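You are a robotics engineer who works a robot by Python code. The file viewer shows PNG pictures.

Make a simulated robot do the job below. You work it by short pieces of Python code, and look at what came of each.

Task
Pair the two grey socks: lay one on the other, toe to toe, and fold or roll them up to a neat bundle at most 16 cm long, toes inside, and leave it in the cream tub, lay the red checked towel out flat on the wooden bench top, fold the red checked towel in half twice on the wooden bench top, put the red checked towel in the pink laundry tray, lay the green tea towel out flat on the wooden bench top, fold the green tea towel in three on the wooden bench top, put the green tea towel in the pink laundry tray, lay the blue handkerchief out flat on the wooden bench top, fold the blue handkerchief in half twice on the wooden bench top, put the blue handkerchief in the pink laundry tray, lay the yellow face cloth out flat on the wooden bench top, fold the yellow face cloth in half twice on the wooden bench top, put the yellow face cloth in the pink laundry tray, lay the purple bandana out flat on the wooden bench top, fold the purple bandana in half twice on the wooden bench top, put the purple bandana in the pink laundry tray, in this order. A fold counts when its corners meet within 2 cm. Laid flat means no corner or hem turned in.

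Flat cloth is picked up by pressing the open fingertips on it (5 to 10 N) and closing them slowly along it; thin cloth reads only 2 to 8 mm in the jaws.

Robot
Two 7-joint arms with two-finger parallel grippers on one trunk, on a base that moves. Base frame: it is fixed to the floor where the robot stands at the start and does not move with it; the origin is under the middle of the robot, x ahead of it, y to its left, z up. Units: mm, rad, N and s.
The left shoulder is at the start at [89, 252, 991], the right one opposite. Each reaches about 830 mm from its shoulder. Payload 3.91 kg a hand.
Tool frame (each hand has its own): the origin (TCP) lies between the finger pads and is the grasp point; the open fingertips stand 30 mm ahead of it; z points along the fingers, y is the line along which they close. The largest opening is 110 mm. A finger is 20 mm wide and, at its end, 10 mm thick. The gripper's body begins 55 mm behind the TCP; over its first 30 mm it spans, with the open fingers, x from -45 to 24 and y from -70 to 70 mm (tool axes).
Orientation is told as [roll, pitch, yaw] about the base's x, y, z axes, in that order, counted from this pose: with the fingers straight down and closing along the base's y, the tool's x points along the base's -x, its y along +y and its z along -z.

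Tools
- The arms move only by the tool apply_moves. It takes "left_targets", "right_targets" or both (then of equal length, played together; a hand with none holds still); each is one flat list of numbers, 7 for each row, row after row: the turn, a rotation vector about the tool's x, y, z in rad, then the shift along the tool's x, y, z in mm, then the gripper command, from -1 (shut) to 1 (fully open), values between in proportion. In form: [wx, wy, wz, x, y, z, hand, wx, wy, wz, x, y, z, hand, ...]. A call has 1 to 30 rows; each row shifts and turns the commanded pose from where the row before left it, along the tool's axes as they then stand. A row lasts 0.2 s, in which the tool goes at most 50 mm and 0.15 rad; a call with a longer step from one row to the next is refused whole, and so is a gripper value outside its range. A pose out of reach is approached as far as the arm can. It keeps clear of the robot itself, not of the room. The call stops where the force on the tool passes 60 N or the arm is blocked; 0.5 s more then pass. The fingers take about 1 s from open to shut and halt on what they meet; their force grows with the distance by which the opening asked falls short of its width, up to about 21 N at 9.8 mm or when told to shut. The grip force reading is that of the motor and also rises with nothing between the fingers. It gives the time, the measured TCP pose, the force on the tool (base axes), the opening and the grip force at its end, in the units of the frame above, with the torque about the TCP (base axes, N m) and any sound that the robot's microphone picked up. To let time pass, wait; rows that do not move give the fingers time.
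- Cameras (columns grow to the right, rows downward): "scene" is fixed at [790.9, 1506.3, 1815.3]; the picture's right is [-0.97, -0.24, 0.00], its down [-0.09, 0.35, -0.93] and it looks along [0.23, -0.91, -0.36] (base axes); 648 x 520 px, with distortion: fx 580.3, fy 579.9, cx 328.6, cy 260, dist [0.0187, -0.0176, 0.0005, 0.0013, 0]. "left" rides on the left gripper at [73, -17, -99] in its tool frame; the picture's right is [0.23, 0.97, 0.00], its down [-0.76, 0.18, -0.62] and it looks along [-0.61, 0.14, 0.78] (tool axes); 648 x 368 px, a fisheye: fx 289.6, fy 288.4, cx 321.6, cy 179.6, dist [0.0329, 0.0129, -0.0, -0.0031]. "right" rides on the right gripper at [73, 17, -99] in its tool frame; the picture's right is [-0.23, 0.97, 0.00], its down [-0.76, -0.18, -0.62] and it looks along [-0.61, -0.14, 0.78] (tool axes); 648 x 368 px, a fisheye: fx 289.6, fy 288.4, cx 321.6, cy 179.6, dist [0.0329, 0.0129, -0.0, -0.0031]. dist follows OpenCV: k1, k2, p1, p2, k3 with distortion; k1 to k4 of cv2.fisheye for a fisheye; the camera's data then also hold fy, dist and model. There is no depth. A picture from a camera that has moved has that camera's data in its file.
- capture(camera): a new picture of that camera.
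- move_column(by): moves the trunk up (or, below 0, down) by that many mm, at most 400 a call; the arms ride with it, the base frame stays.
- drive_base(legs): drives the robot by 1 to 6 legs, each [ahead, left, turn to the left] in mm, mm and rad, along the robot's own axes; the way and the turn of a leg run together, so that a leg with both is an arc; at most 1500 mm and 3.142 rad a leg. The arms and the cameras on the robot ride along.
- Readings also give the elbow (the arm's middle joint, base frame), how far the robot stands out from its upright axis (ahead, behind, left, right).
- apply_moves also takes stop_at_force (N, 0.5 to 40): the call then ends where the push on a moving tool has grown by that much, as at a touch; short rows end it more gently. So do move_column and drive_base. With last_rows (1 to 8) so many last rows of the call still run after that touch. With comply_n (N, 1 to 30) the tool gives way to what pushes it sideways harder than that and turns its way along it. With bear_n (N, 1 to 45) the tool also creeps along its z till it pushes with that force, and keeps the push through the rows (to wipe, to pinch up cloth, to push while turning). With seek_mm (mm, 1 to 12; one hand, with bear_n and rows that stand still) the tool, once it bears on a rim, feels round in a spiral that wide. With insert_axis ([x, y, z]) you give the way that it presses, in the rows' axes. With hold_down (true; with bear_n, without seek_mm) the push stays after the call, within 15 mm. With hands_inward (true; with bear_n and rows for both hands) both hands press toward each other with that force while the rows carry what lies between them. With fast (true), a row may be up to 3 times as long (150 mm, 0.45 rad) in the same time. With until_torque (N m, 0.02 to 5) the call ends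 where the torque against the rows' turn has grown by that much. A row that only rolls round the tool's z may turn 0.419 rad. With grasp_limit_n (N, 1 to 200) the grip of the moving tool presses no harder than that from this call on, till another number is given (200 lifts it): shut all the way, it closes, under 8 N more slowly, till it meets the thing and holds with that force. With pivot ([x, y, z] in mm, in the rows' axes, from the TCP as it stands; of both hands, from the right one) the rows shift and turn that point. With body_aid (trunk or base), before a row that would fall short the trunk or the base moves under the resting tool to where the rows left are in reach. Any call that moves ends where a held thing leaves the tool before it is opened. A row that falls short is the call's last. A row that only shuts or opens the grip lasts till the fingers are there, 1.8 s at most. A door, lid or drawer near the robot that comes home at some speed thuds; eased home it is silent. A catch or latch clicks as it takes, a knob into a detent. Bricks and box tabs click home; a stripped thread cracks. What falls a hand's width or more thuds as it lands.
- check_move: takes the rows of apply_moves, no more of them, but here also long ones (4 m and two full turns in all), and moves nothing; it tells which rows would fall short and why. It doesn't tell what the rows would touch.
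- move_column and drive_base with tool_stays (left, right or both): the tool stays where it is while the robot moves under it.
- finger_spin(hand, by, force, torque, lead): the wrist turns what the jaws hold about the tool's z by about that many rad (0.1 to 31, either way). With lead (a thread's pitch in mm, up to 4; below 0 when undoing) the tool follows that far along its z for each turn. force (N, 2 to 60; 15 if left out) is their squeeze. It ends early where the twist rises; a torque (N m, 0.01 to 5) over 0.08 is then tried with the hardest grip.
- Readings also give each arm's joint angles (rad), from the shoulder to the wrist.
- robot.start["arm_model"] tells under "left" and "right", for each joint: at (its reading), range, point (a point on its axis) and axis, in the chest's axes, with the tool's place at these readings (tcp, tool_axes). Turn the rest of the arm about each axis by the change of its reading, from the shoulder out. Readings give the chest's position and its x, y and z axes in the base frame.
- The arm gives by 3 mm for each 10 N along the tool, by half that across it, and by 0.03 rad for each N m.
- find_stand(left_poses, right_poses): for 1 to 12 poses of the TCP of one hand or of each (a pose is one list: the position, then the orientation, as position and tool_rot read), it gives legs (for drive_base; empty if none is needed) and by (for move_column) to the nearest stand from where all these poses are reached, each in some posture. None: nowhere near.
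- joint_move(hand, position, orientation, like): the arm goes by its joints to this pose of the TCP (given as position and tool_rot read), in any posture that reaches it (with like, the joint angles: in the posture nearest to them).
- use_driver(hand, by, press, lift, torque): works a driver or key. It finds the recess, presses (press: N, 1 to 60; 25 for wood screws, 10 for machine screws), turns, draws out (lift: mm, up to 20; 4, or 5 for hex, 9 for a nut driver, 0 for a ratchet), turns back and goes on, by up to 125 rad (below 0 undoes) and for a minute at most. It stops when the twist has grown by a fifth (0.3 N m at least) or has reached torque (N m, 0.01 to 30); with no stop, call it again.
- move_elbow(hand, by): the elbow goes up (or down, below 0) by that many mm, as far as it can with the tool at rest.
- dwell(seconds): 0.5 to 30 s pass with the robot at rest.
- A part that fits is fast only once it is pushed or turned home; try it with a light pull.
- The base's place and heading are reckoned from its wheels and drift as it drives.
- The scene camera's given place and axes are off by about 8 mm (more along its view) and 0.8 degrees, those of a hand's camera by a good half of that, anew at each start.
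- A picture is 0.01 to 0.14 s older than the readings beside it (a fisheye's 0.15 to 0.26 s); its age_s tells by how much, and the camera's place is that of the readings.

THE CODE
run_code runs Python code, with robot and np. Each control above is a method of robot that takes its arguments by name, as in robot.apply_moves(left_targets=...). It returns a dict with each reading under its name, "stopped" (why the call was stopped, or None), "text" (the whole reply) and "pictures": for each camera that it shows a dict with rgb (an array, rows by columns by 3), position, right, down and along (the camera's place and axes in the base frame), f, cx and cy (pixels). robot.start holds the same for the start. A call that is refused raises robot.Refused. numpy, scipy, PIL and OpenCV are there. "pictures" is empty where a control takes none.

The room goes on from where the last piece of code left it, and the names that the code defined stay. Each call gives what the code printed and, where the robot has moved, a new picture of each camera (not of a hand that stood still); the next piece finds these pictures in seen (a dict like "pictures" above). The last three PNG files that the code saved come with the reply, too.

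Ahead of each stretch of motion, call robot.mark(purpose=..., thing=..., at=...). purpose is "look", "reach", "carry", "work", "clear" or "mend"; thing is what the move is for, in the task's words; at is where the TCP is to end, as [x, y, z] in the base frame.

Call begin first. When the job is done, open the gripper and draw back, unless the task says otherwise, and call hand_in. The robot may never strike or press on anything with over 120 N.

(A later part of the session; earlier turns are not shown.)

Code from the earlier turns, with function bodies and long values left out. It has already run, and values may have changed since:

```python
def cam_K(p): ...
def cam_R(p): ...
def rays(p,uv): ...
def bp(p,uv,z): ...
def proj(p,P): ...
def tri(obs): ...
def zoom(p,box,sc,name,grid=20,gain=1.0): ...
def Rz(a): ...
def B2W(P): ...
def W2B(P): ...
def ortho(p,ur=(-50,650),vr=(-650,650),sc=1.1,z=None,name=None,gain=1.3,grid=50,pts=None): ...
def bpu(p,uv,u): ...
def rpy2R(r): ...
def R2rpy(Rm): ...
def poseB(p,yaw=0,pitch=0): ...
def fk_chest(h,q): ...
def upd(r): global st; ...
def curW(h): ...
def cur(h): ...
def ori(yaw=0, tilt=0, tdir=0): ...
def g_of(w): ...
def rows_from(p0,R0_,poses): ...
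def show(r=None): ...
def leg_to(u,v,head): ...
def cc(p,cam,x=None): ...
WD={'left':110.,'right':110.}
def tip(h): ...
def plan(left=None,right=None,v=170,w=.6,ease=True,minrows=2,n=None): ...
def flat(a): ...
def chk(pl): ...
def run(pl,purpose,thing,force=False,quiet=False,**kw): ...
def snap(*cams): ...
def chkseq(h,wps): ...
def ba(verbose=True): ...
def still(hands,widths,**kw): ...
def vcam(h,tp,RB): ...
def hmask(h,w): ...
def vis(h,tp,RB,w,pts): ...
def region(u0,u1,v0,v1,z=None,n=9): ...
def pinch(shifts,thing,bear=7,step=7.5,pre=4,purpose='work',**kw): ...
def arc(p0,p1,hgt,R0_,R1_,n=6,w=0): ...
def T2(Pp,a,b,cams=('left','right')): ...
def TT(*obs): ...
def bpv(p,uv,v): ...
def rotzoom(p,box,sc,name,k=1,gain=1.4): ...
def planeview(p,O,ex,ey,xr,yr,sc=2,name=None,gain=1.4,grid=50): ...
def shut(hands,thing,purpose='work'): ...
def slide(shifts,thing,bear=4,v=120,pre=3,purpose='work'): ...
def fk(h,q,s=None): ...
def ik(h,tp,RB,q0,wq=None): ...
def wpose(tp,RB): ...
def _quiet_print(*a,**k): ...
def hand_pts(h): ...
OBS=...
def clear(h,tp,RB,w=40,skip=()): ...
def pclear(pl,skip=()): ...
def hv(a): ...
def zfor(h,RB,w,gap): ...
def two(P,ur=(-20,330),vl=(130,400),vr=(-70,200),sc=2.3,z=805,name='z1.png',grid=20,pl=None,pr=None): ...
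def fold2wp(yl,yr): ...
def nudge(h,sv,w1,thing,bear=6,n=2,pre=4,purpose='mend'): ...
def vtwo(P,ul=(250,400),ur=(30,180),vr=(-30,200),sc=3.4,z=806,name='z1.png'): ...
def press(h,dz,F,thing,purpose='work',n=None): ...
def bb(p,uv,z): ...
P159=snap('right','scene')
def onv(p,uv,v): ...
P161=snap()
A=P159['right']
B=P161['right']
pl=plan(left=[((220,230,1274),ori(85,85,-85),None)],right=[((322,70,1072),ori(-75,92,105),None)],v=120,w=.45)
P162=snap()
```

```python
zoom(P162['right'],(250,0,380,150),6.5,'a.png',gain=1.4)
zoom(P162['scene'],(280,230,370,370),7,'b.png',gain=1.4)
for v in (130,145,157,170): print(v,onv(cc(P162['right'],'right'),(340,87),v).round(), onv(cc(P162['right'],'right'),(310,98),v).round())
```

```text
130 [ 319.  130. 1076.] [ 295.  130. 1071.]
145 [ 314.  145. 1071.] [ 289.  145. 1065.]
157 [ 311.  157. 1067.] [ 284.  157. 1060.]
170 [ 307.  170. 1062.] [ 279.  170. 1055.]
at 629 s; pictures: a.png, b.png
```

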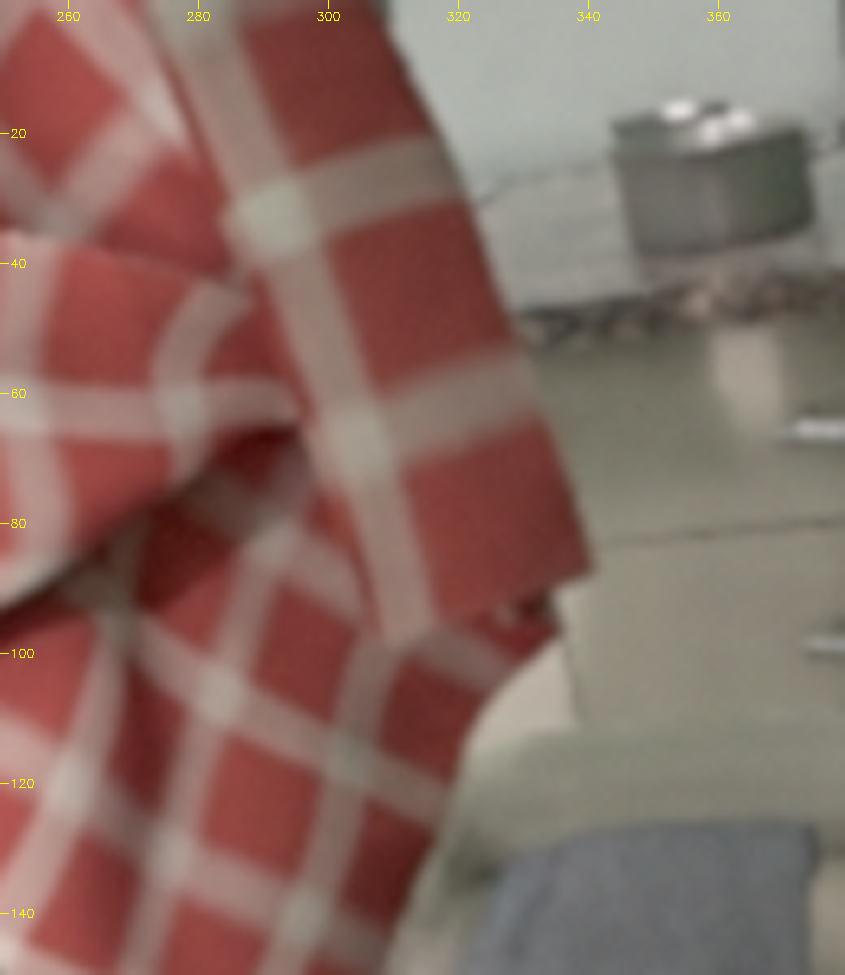

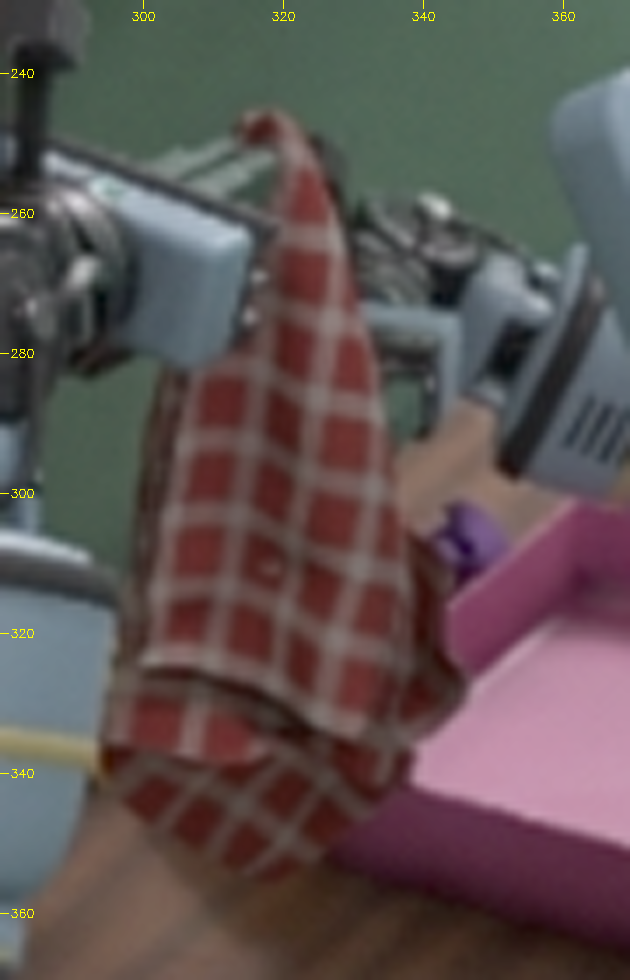

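```python
for a,b in((-115,120),(-110,118),(-105,115)):
    pl=plan(left=[((215,250,1230),ori(170+a,85,a),None)],right=[((292,82,1032),ori(b-180,92,b),56)],v=120,w=.45)
    pclear(pl);t=chk(pl);print(a,b,t)
    if t.strip()=='every row is in reach': break
run(pl,'reach','red checked towel')
P163=snap()
zoom(P163['right'],(200,0,460,220),4,'a.png',gain=1.3)
```

```text
left {'shelf': 35} reach 497 561
right {} reach 576 591
-115 120 every row is in reach
rows 8
t 632.4 stopped: None
left: tcp[ 229.   278.4 1230.9] tip[ 216.3  251.3 1228.4] z[-0.42 -0.9  -0.08] y[-0.89  0.43 -0.17] w=2.6 gf=13.5 F=[0.4, 0.5, 0.1] q=[ 2.19  0.4  -0.53  1.18 -0.67  1.62 -0.83] el=[ 119.  517. 1013.]
right: tcp[ 305.8   54.3 1029.8] tip[ 290.8   80.3 1031. ] z[-0.5   0.87  0.04] y[0.87 0.5  0.  ] w=56.7 gf=0.1 F=[-1.5, -0.1, 0.2] q=[ 1.97  0.4  -0.92  0.98 -0.44  1.65 -1.24] el=[ 122. -210.  940.]
at 633 s; pictures: scene, right, left, a.png
```

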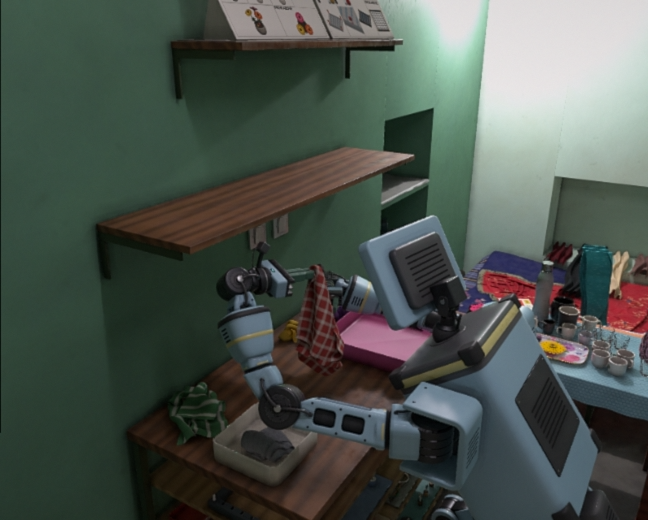

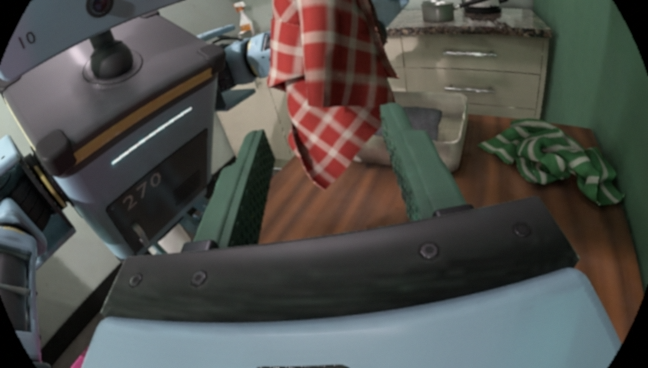

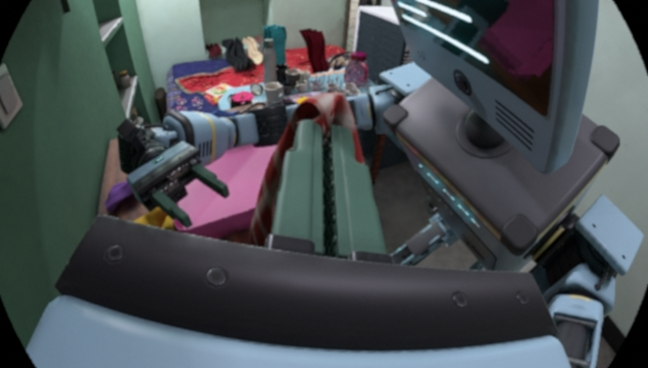

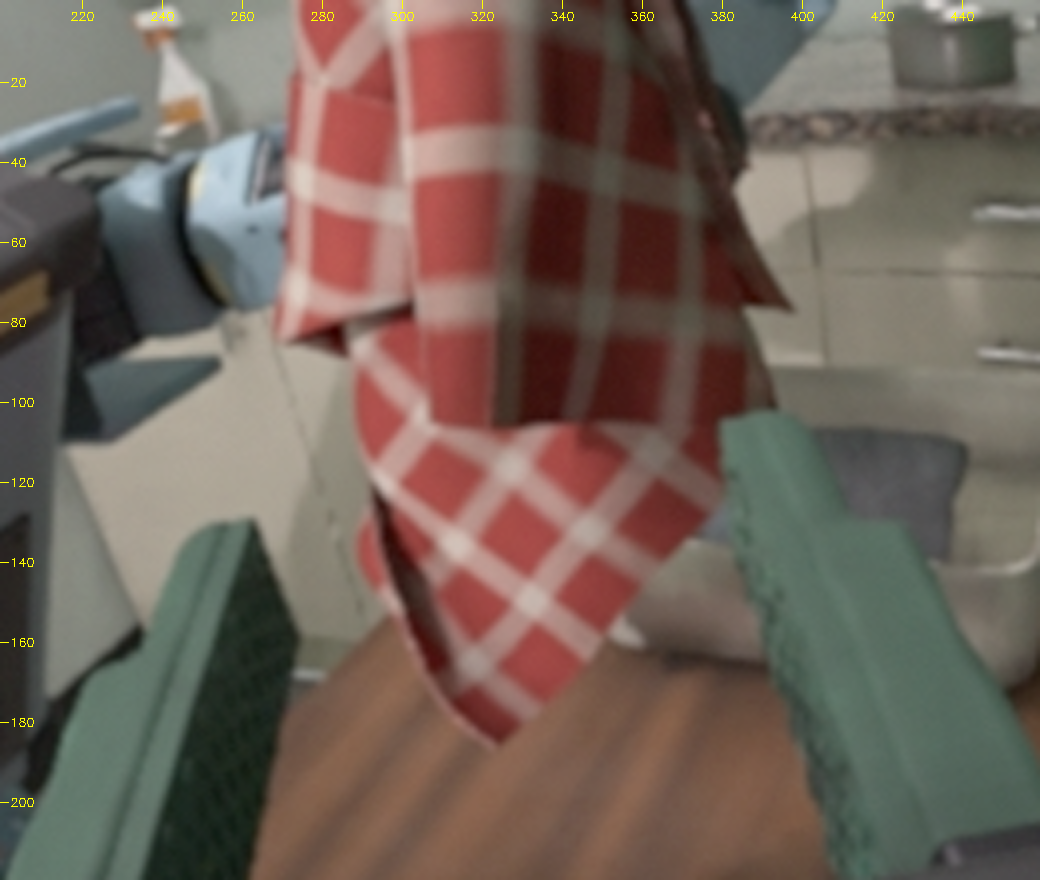

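```python
C=cc(P163['right'],'right')
for v in (120,130,140,150,160): print(v,onv(C,(322.5,106),v).round(),onv(C,(324,77),v).round(),onv(C,(326,37),v).round())
# scale from stripe pitch
for v in (120,130,140,150,160):
    a=onv(C,(324,77),v);
    b=onv(C,(326,37),v+11);print(v,np.linalg.norm(a-b).round(1))
```

```text
120 [ 267.  120. 1030.] [ 273.  120. 1050.] [ 281.  120. 1074.]
130 [ 260.  130. 1025.] [ 267.  130. 1046.] [ 275.  130. 1072.]
140 [ 253.  140. 1020.] [ 260.  140. 1043.] [ 269.  140. 1070.]
150 [ 246.  150. 1015.] [ 253.  150. 1039.] [ 263.  150. 1069.]
160 [ 238.  160. 1010.] [ 247.  160. 1036.] [ 257.  160. 1067.]
120 24.6
130 26.4
140 28.3
150 30.2
160 31.2
at 633 s; pictures: none, as the robot has not moved
```

```python
Rg=ori(-62,67,118);zt=Rg[:,2];tg=np.array([252,145.5,1032])+20*zt
pl=plan(right=[(tg-45*zt,Rg,None),(tg,Rg,50)],v=110,w=.5)
pclear(pl);run(pl,'reach','red checked towel')
P164=snap('right')
zoom(P164['right'],(200,0,460,260),3.6,'a.png',gain=1.3)
```

```text
right {} reach 547 589
rows 8
t 636.5 stopped: None
left: tcp[ 228.6  278.1 1231.2] tip[ 216.   251.  1228.6] z[-0.42 -0.9  -0.09] y[-0.89  0.43 -0.17] w=2.6 gf=13.2 F=[0.6, 0.0, -0.1] q=[ 2.2   0.4  -0.53  1.18 -0.67  1.61 -0.82] el=[ 119.  521. 1014.]
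right: tcp[ 254.9  140.3 1036.3] tip[ 242.1  164.6 1024.5] z[-0.43  0.81 -0.39] y[0.88 0.47 0.  ] w=50.4 gf=0.0 F=[-0.7, 0.0, 0.1] q=[ 2.17  0.4  -1.11  1.28 -0.69  1.44 -1.04] el=[ 131. -206.  990.]
at 636 s; pictures: scene, right, a.png
```

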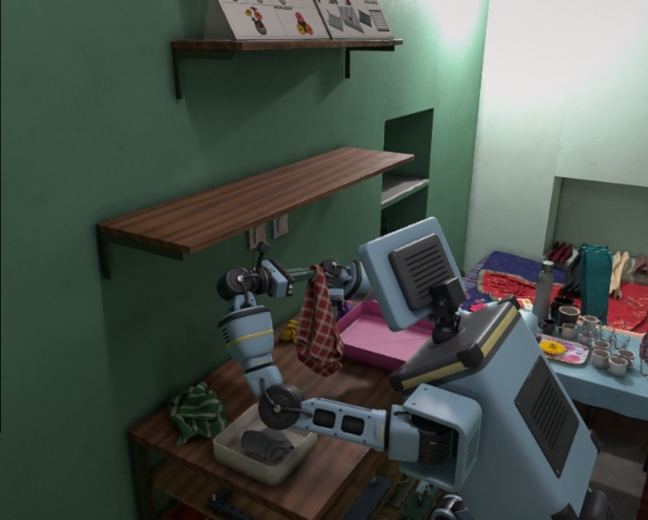

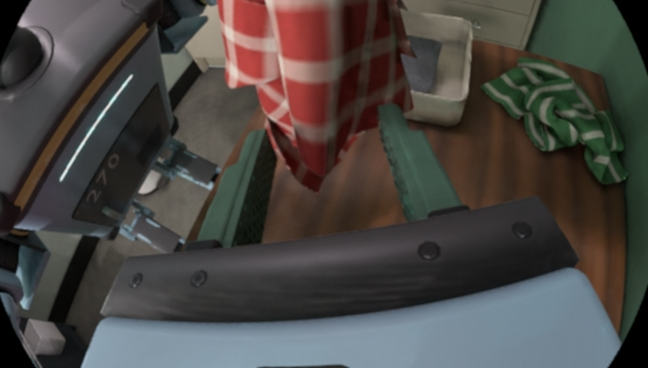

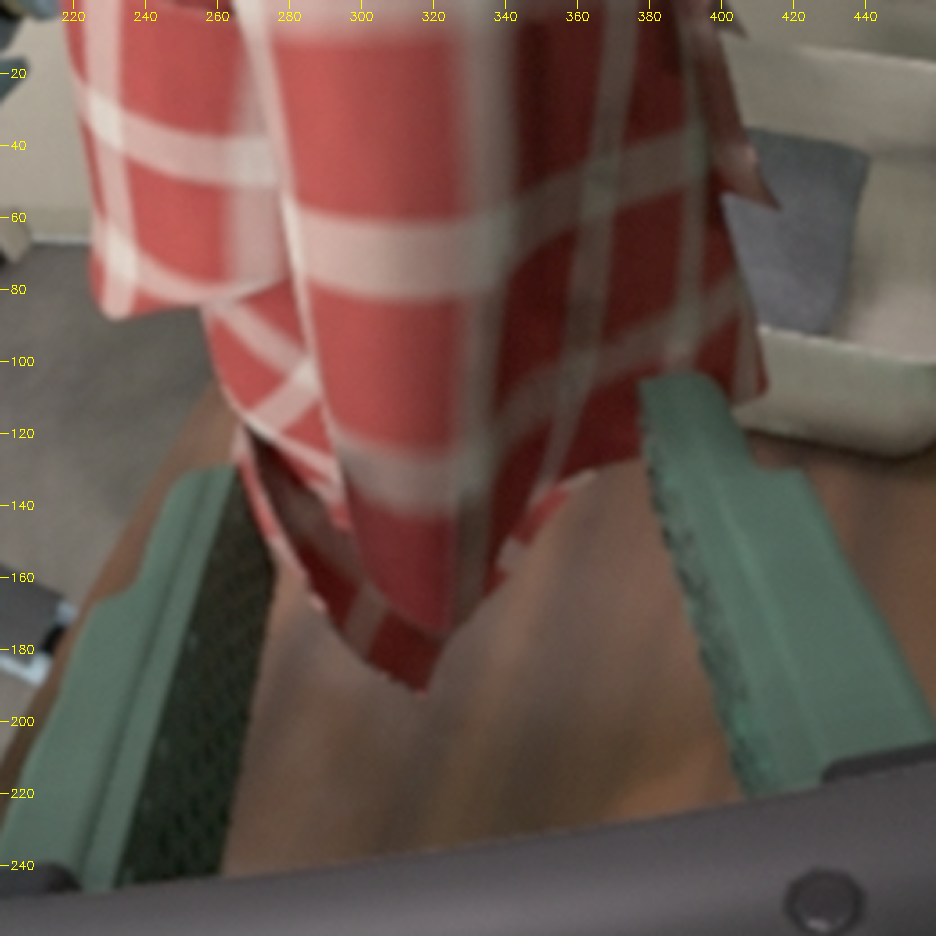

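```python
X,e=TT((P163['right'],'right',(322.5,106)),(P164['right'],'right',(324,176)));print(X,e,(X-tip('right'))@cur('right')[1])
X,e=TT((P163['right'],'right',(324,77)),(P164['right'],'right',(326,136)));print(X,e,(X-tip('right'))@cur('right')[1])
```

```text
[ 249.  145. 1018.] [0.0, 0.0] [-14.05866953  -3.07733564 -16.38459961]
[ 250.  156. 1037.] [0.2, 0.2] [  7.03483225   3.009639   -15.3781592 ]
at 636 s; pictures: none, as the robot has not moved
```

```python
robot.mark(purpose='reach',thing='red checked towel',at=flat(curW('right')[0]))
rows=[[0,0,0,0,0,3,g_of(36)],[0,0,0,0,0,2,g_of(22)],[0]*6+[g_of(7)],[0]*6+[-1]]
WD['right']=0
upd(robot.apply_moves(right_targets=flat(rows)));show()
P165=snap('right')
zoom(P165['right'],(200,0,460,260),3.6,'a.png',gain=1.3)
```

```text
t 642.6 stopped: None
left: tcp[ 228.6  278.1 1231.2] tip[ 216.1  251.  1228.6] z[-0.42 -0.9  -0.09] y[-0.89  0.43 -0.17] w=2.6 gf=13.0 F=[0.1, -0.2, -0.3] q=[ 2.2   0.4  -0.53  1.18 -0.67  1.61 -0.82] el=[ 119.  521. 1014.]
right: tcp[ 253.8  142.6 1033.8] tip[ 240.9  167.  1021.9] z[-0.43  0.81 -0.4 ] y[0.88 0.47 0.  ] w=3.4 gf=6.8 F=[-0.7, 0.4, -0.3] q=[ 2.17  0.4  -1.11  1.29 -0.69  1.43 -1.04] el=[ 127. -203.  990.]
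at 643 s; pictures: scene, right, a.png
```

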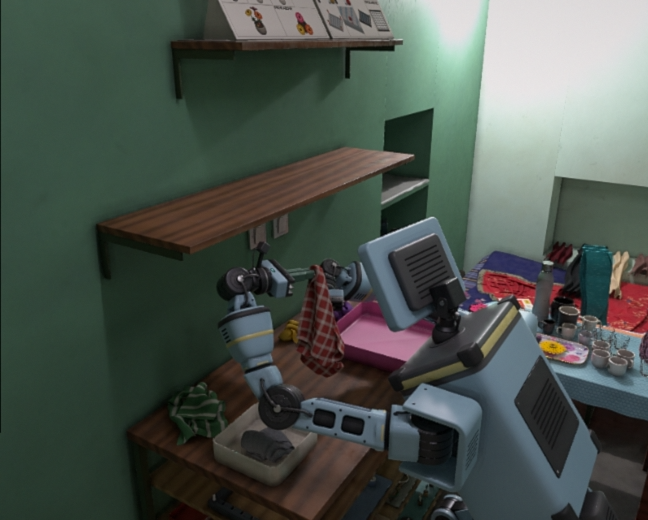

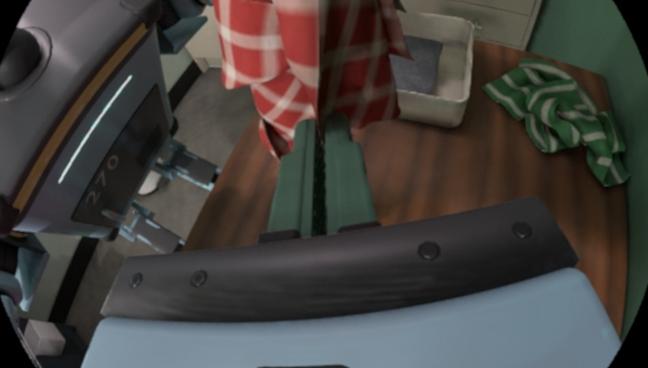

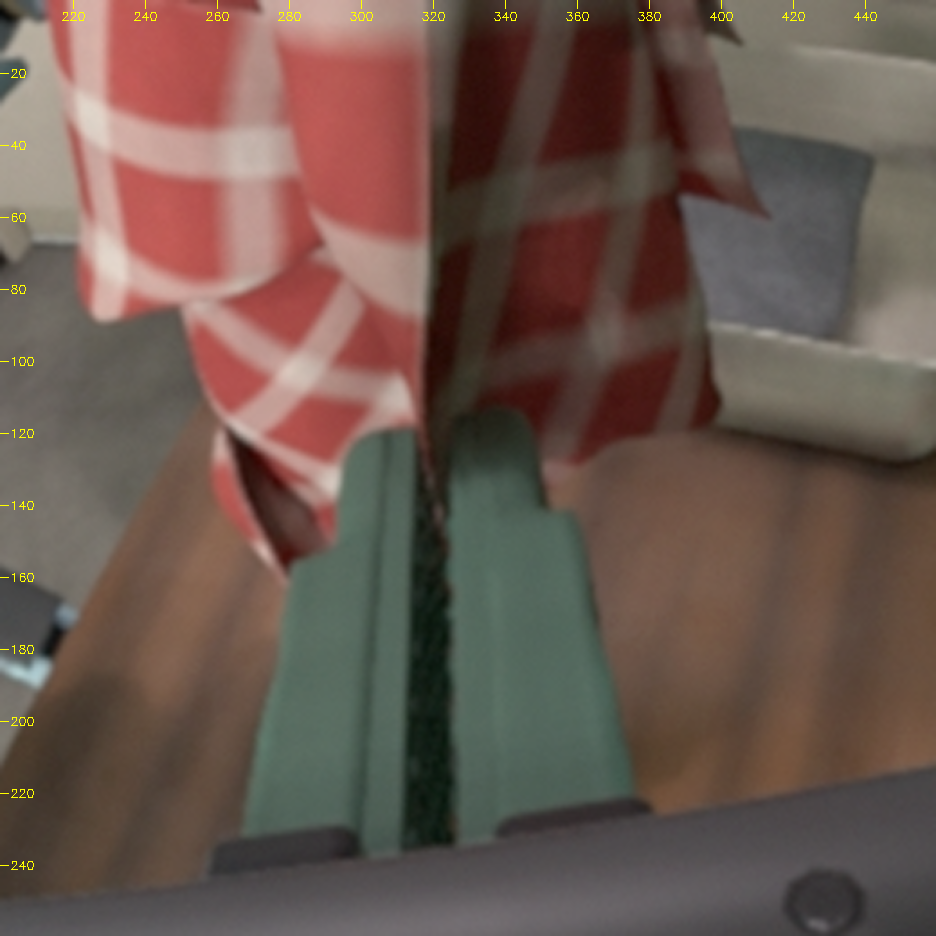

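```python
pl=plan(left=[((225,295,1200),ori(72,45,-105),None),((235,312,1140),ori(90,0,0),None)],right=[((240,100,1060),ori(-76,35,105),None),((235,60,1140),ori(-90,0,0),None)],v=130,w=.55)
pclear(pl);run(pl,'work','red checked towel')
P166=snap()
zoom(P166['scene'],(230,230,400,420),5,'a.png',gain=1.4)
```

```text
left {'shelf': -9} reach 563 584
right {'shelf': 17} reach 530 585
STOPPED stopped in row 9 (left hand): the arm was blocked (hand on something outside); the commanded pose is now the measured one
['the left wrist leant on something, up to 21 N', 'stopped in row 9 (left hand): the arm was blocked (hand on something outside); the commanded pose is now the measured one']
rows 16
t 644.7 stopped: stopped in row 9 (left hand): the arm was blocked (hand on something outside); the commanded pose is now the measured one
left: tcp[ 229.4  314.2 1222.7] tip[ 223.1  292.7 1202.8] z[-0.21 -0.72 -0.66] y[-0.95  0.32 -0.04] w=2.6 gf=13.4 F=[0.8, 0.0, -0.8] q=[ 2.54  0.47 -0.86  1.03 -0.88  1.97 -0.76] el=[  88.  532. 1113.]
right: tcp[ 245.3   87.1 1081. ] tip[ 240.1  104.6 1057.2] z[-0.17  0.59 -0.79] y[ 0.96  0.26 -0.01] w=2.7 gf=6.3 F=[-1.0, -0.4, 0.3] q=[ 2.48  0.49 -1.25  1.38 -0.91  1.59 -0.73] el=[ 102. -232. 1088.]
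at 645 s; pictures: scene, right, left, a.png
```

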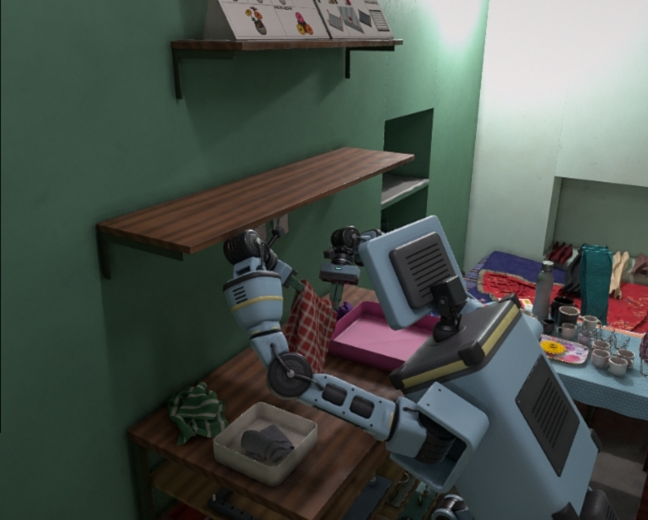

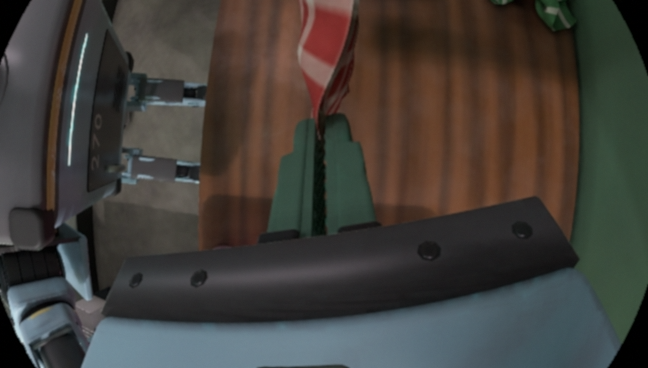

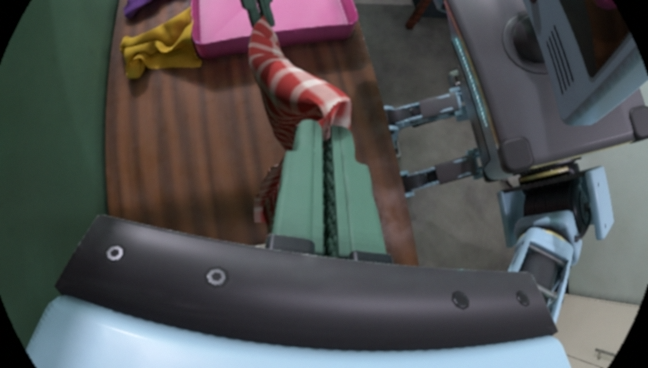

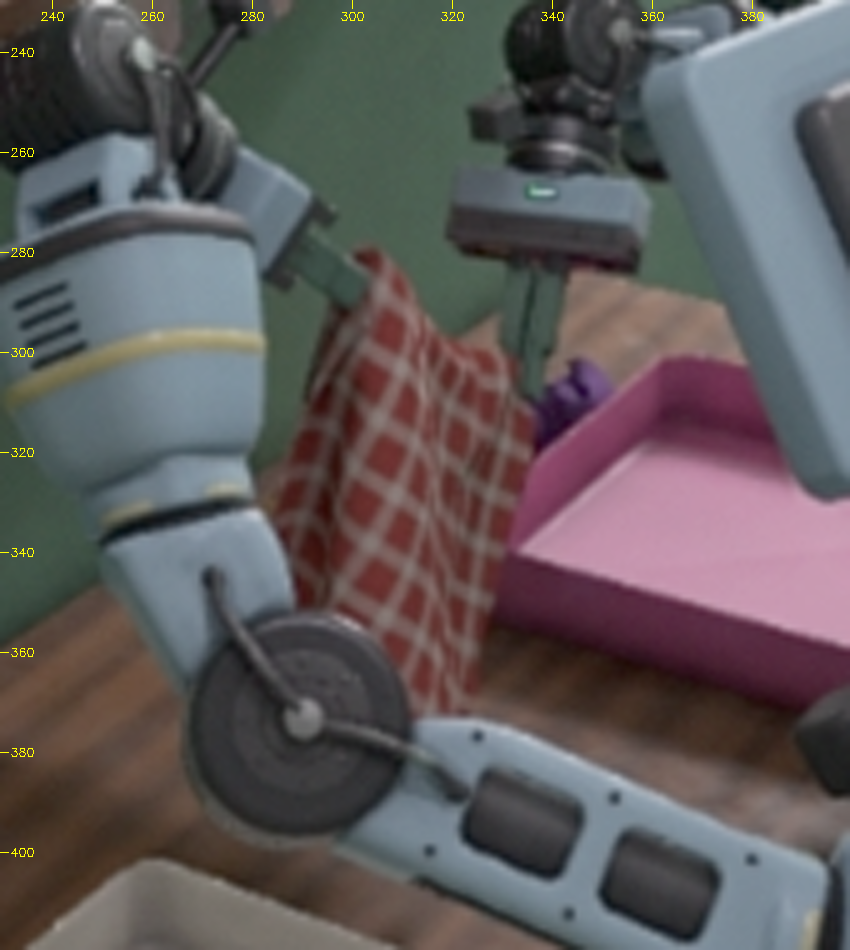

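```python
print(OBS)
def minclear(pl,skip=(),start=0):
    o={}
    for h,(pp,rr,gg) in pl['path'].items():
        L=[clear(h,p,R_,g,skip) for p,R_,g in list(zip(pp,rr,gg))[start:]]
        for k in set().union(*L):
            if k=='reach': o[h,'reach']=max(l['reach'] for l in L)
            else: o[h,k]=min(l.get(k,99) for l in L)
    return o
def go(pl,purpose,thing,lim=None,start=0,**kw):
    o=minclear(pl,start=start);print({f'{a[0]}.{b}':v for (a,b),v in o.items()})
    L=dict(shelf=25,wall=12,ftip=-3,bench=5);L.update(lim or {})
    bad=[(k,v) for k,v in o.items() if (k[1]=='reach' and v>L.get('reach',632)) or (k[1]!='reach' and v<L.get(k[1],5))]
    if bad: raise RuntimeError(f'too close {bad}')
    return run(pl,purpose,thing,**kw)
pl=plan(left=[((205,296,1160),ori(72,46,-104),None),((195,308,1115),ori(90,15,0),None)],right=[((215,85,1070),ori(-80,30,95),None),((195,58,1115),ori(-90,15,0),None)],v=110,w=.5)
for h,(pp,rr,gg) in pl['path'].items(): print(h,[clear(h,p,R_,g).get('shelf') for p,R_,g in zip(pp,rr,gg)])
print(chk(pl))
```

```text
{'tub': ((130, 349, 0), (333, 552, 869)), 'bench': ((10, -590, 0), (612, 590, 801)), 'wall': ((608, -2000, 0), (900, 2000, 3000)), 'shelf': ((311, -700, 1370), (620, 700, 1410)), 'trayL': ((33, -54, 0), (390, -45, 859)), 'trayR': ((33, -392, 0), (395, -380, 859)), 'trayN': ((30, -392, 0), (42, -46, 859)), 'trayF': ((382, -392, 0), (395, -46, 859))}
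left [-2, 13, 26, 34, 46, None, None, None, None, None, None, None, None]
right [None, None, None, None, None, None, None, None, None, None, None, None, None]
every row is in reach
at 648 s; pictures: scene
```

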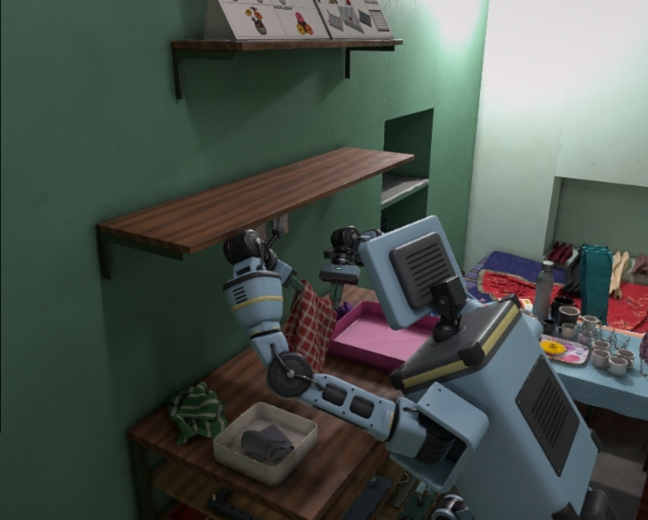

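```python
pl=plan(left=[((208,296,1160),ori(72,46,-104),None),((205,310,1112),ori(90,10,0),None)],right=[((218,85,1070),ori(-80,30,95),None),((205,56,1112),ori(-90,10,0),None)],v=110,w=.5)
go(pl,'mend','red checked towel',start=2,lim=dict(shelf=20))
P167=snap()
zoom(P167['scene'],(230,230,400,420),5,'a.png',gain=1.4)
```

```text
{'l.reach': 544, 'l.shelf': 24, 'r.reach': 515}
['the left wrist leant on something, up to 4 N']
rows 13
t 651.4 stopped: None
left: tcp[ 201.   312.3 1142.1] tip[ 206.1  312.4 1112.5] z[ 0.17  0.   -0.99] y[-0.99 -0.   -0.17] w=2.6 gf=13.0 F=[-1.0, 0.0, 0.0] q=[ 2.79  0.54 -1.34  1.54 -1.19  2.01 -0.44] el=[  53.  545. 1166.]
right: tcp[ 201.5   55.1 1141.2] tip[ 206.6   55.1 1111.6] z[ 0.17 -0.   -0.99] y[ 0.99 -0.    0.17] w=2.7 gf=6.5 F=[0.9, -0.1, 0.4] q=[ 2.85  0.38 -1.43  1.47 -1.14  1.92 -0.37] el=[  60. -198. 1192.]
at 652 s; pictures: scene, right, left, a.png
```

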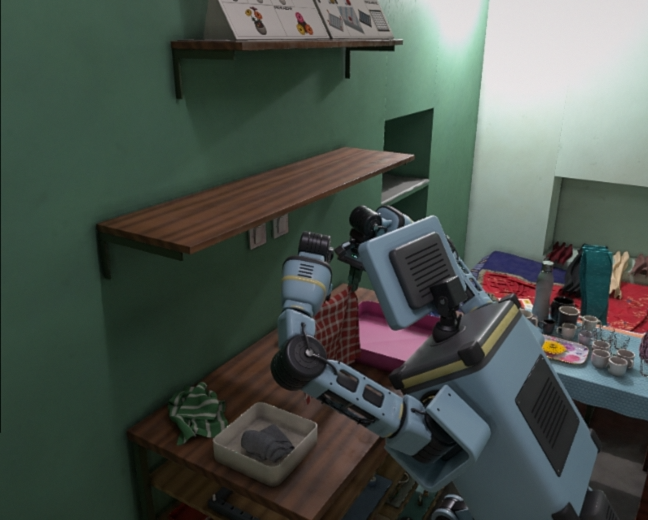

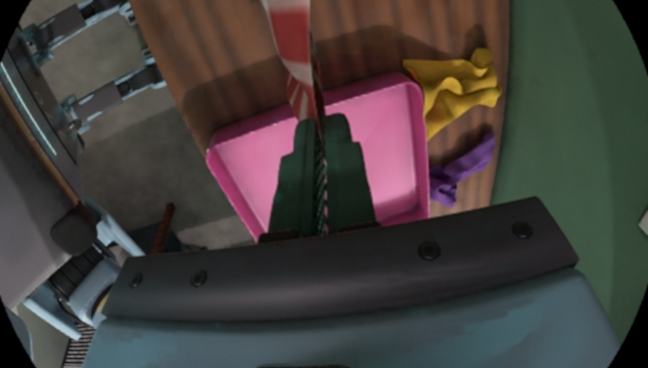

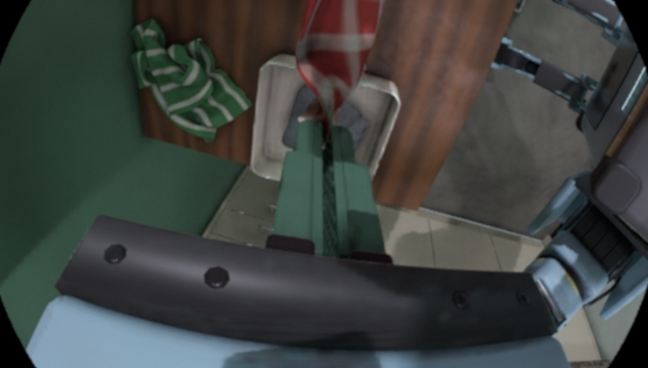

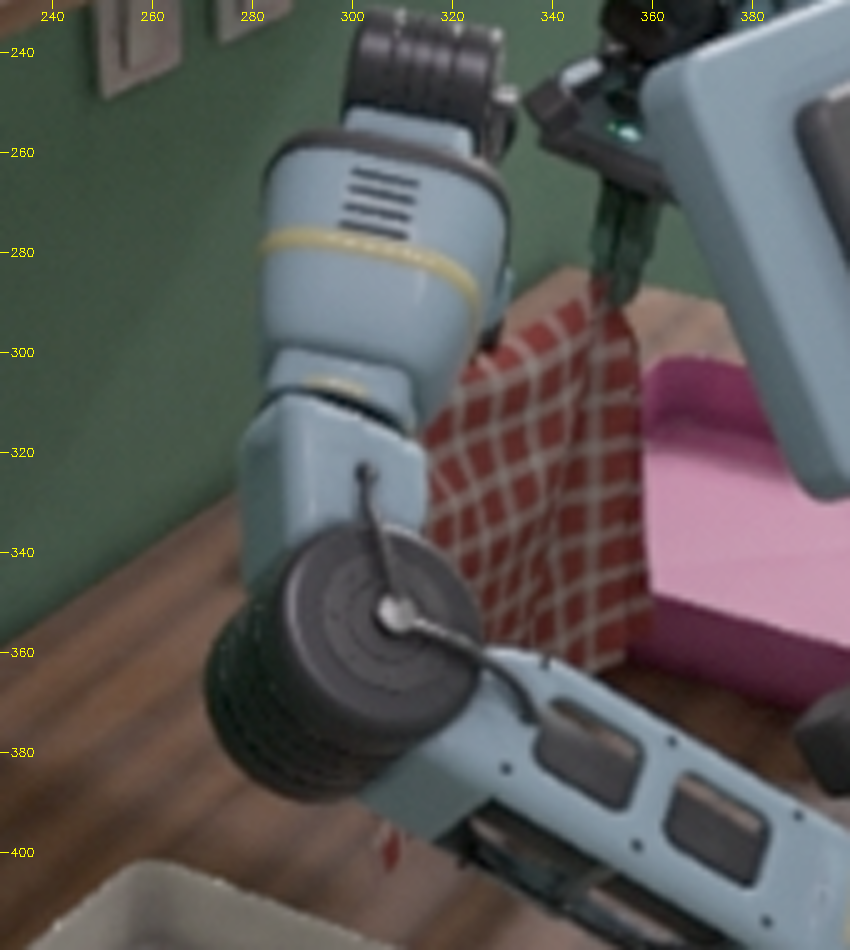

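```python
S=cc(P167['scene'],'scene')
def onu(p,uv,u):
    a=bb(p,uv,800.);b=bb(p,uv,1100.);t=(u-a[0])/(b[0]-a[0]);return a+t*(b-a)
for uv in [(307,403),(305,396),(353,361),(360,352),(357,296),(349,286),(320,304),(340,365)]:
    print(uv,onu(S,uv,205).round(),bb(S,uv,801.).round())
zoom(P167['left'],(220,0,440,180),4.5,'a.png',gain=1.5)
zoom(P167['right'],(220,0,440,180),4.5,'b.png',gain=1.5)
```

```text
(307, 403) [205. 303. 866.] [256. 227. 801.]
(305, 396) [205. 313. 894.] [281. 201. 801.]
(353, 361) [205.  46. 866.] [256. -47. 801.]
(360, 352) [205.   1. 875.] [ 264. -110.  801.]
(357, 296) [ 205.   29. 1080.] [ 491. -499.  801.]
(349, 286) [ 205.   78. 1132.] [ 570. -569.  801.]
(320, 304) [ 205.  236. 1139.] [ 580. -354.  801.]
(340, 365) [205. 125. 893.] [280.  -3. 801.]
at 652 s; pictures: a.png, b.png
```

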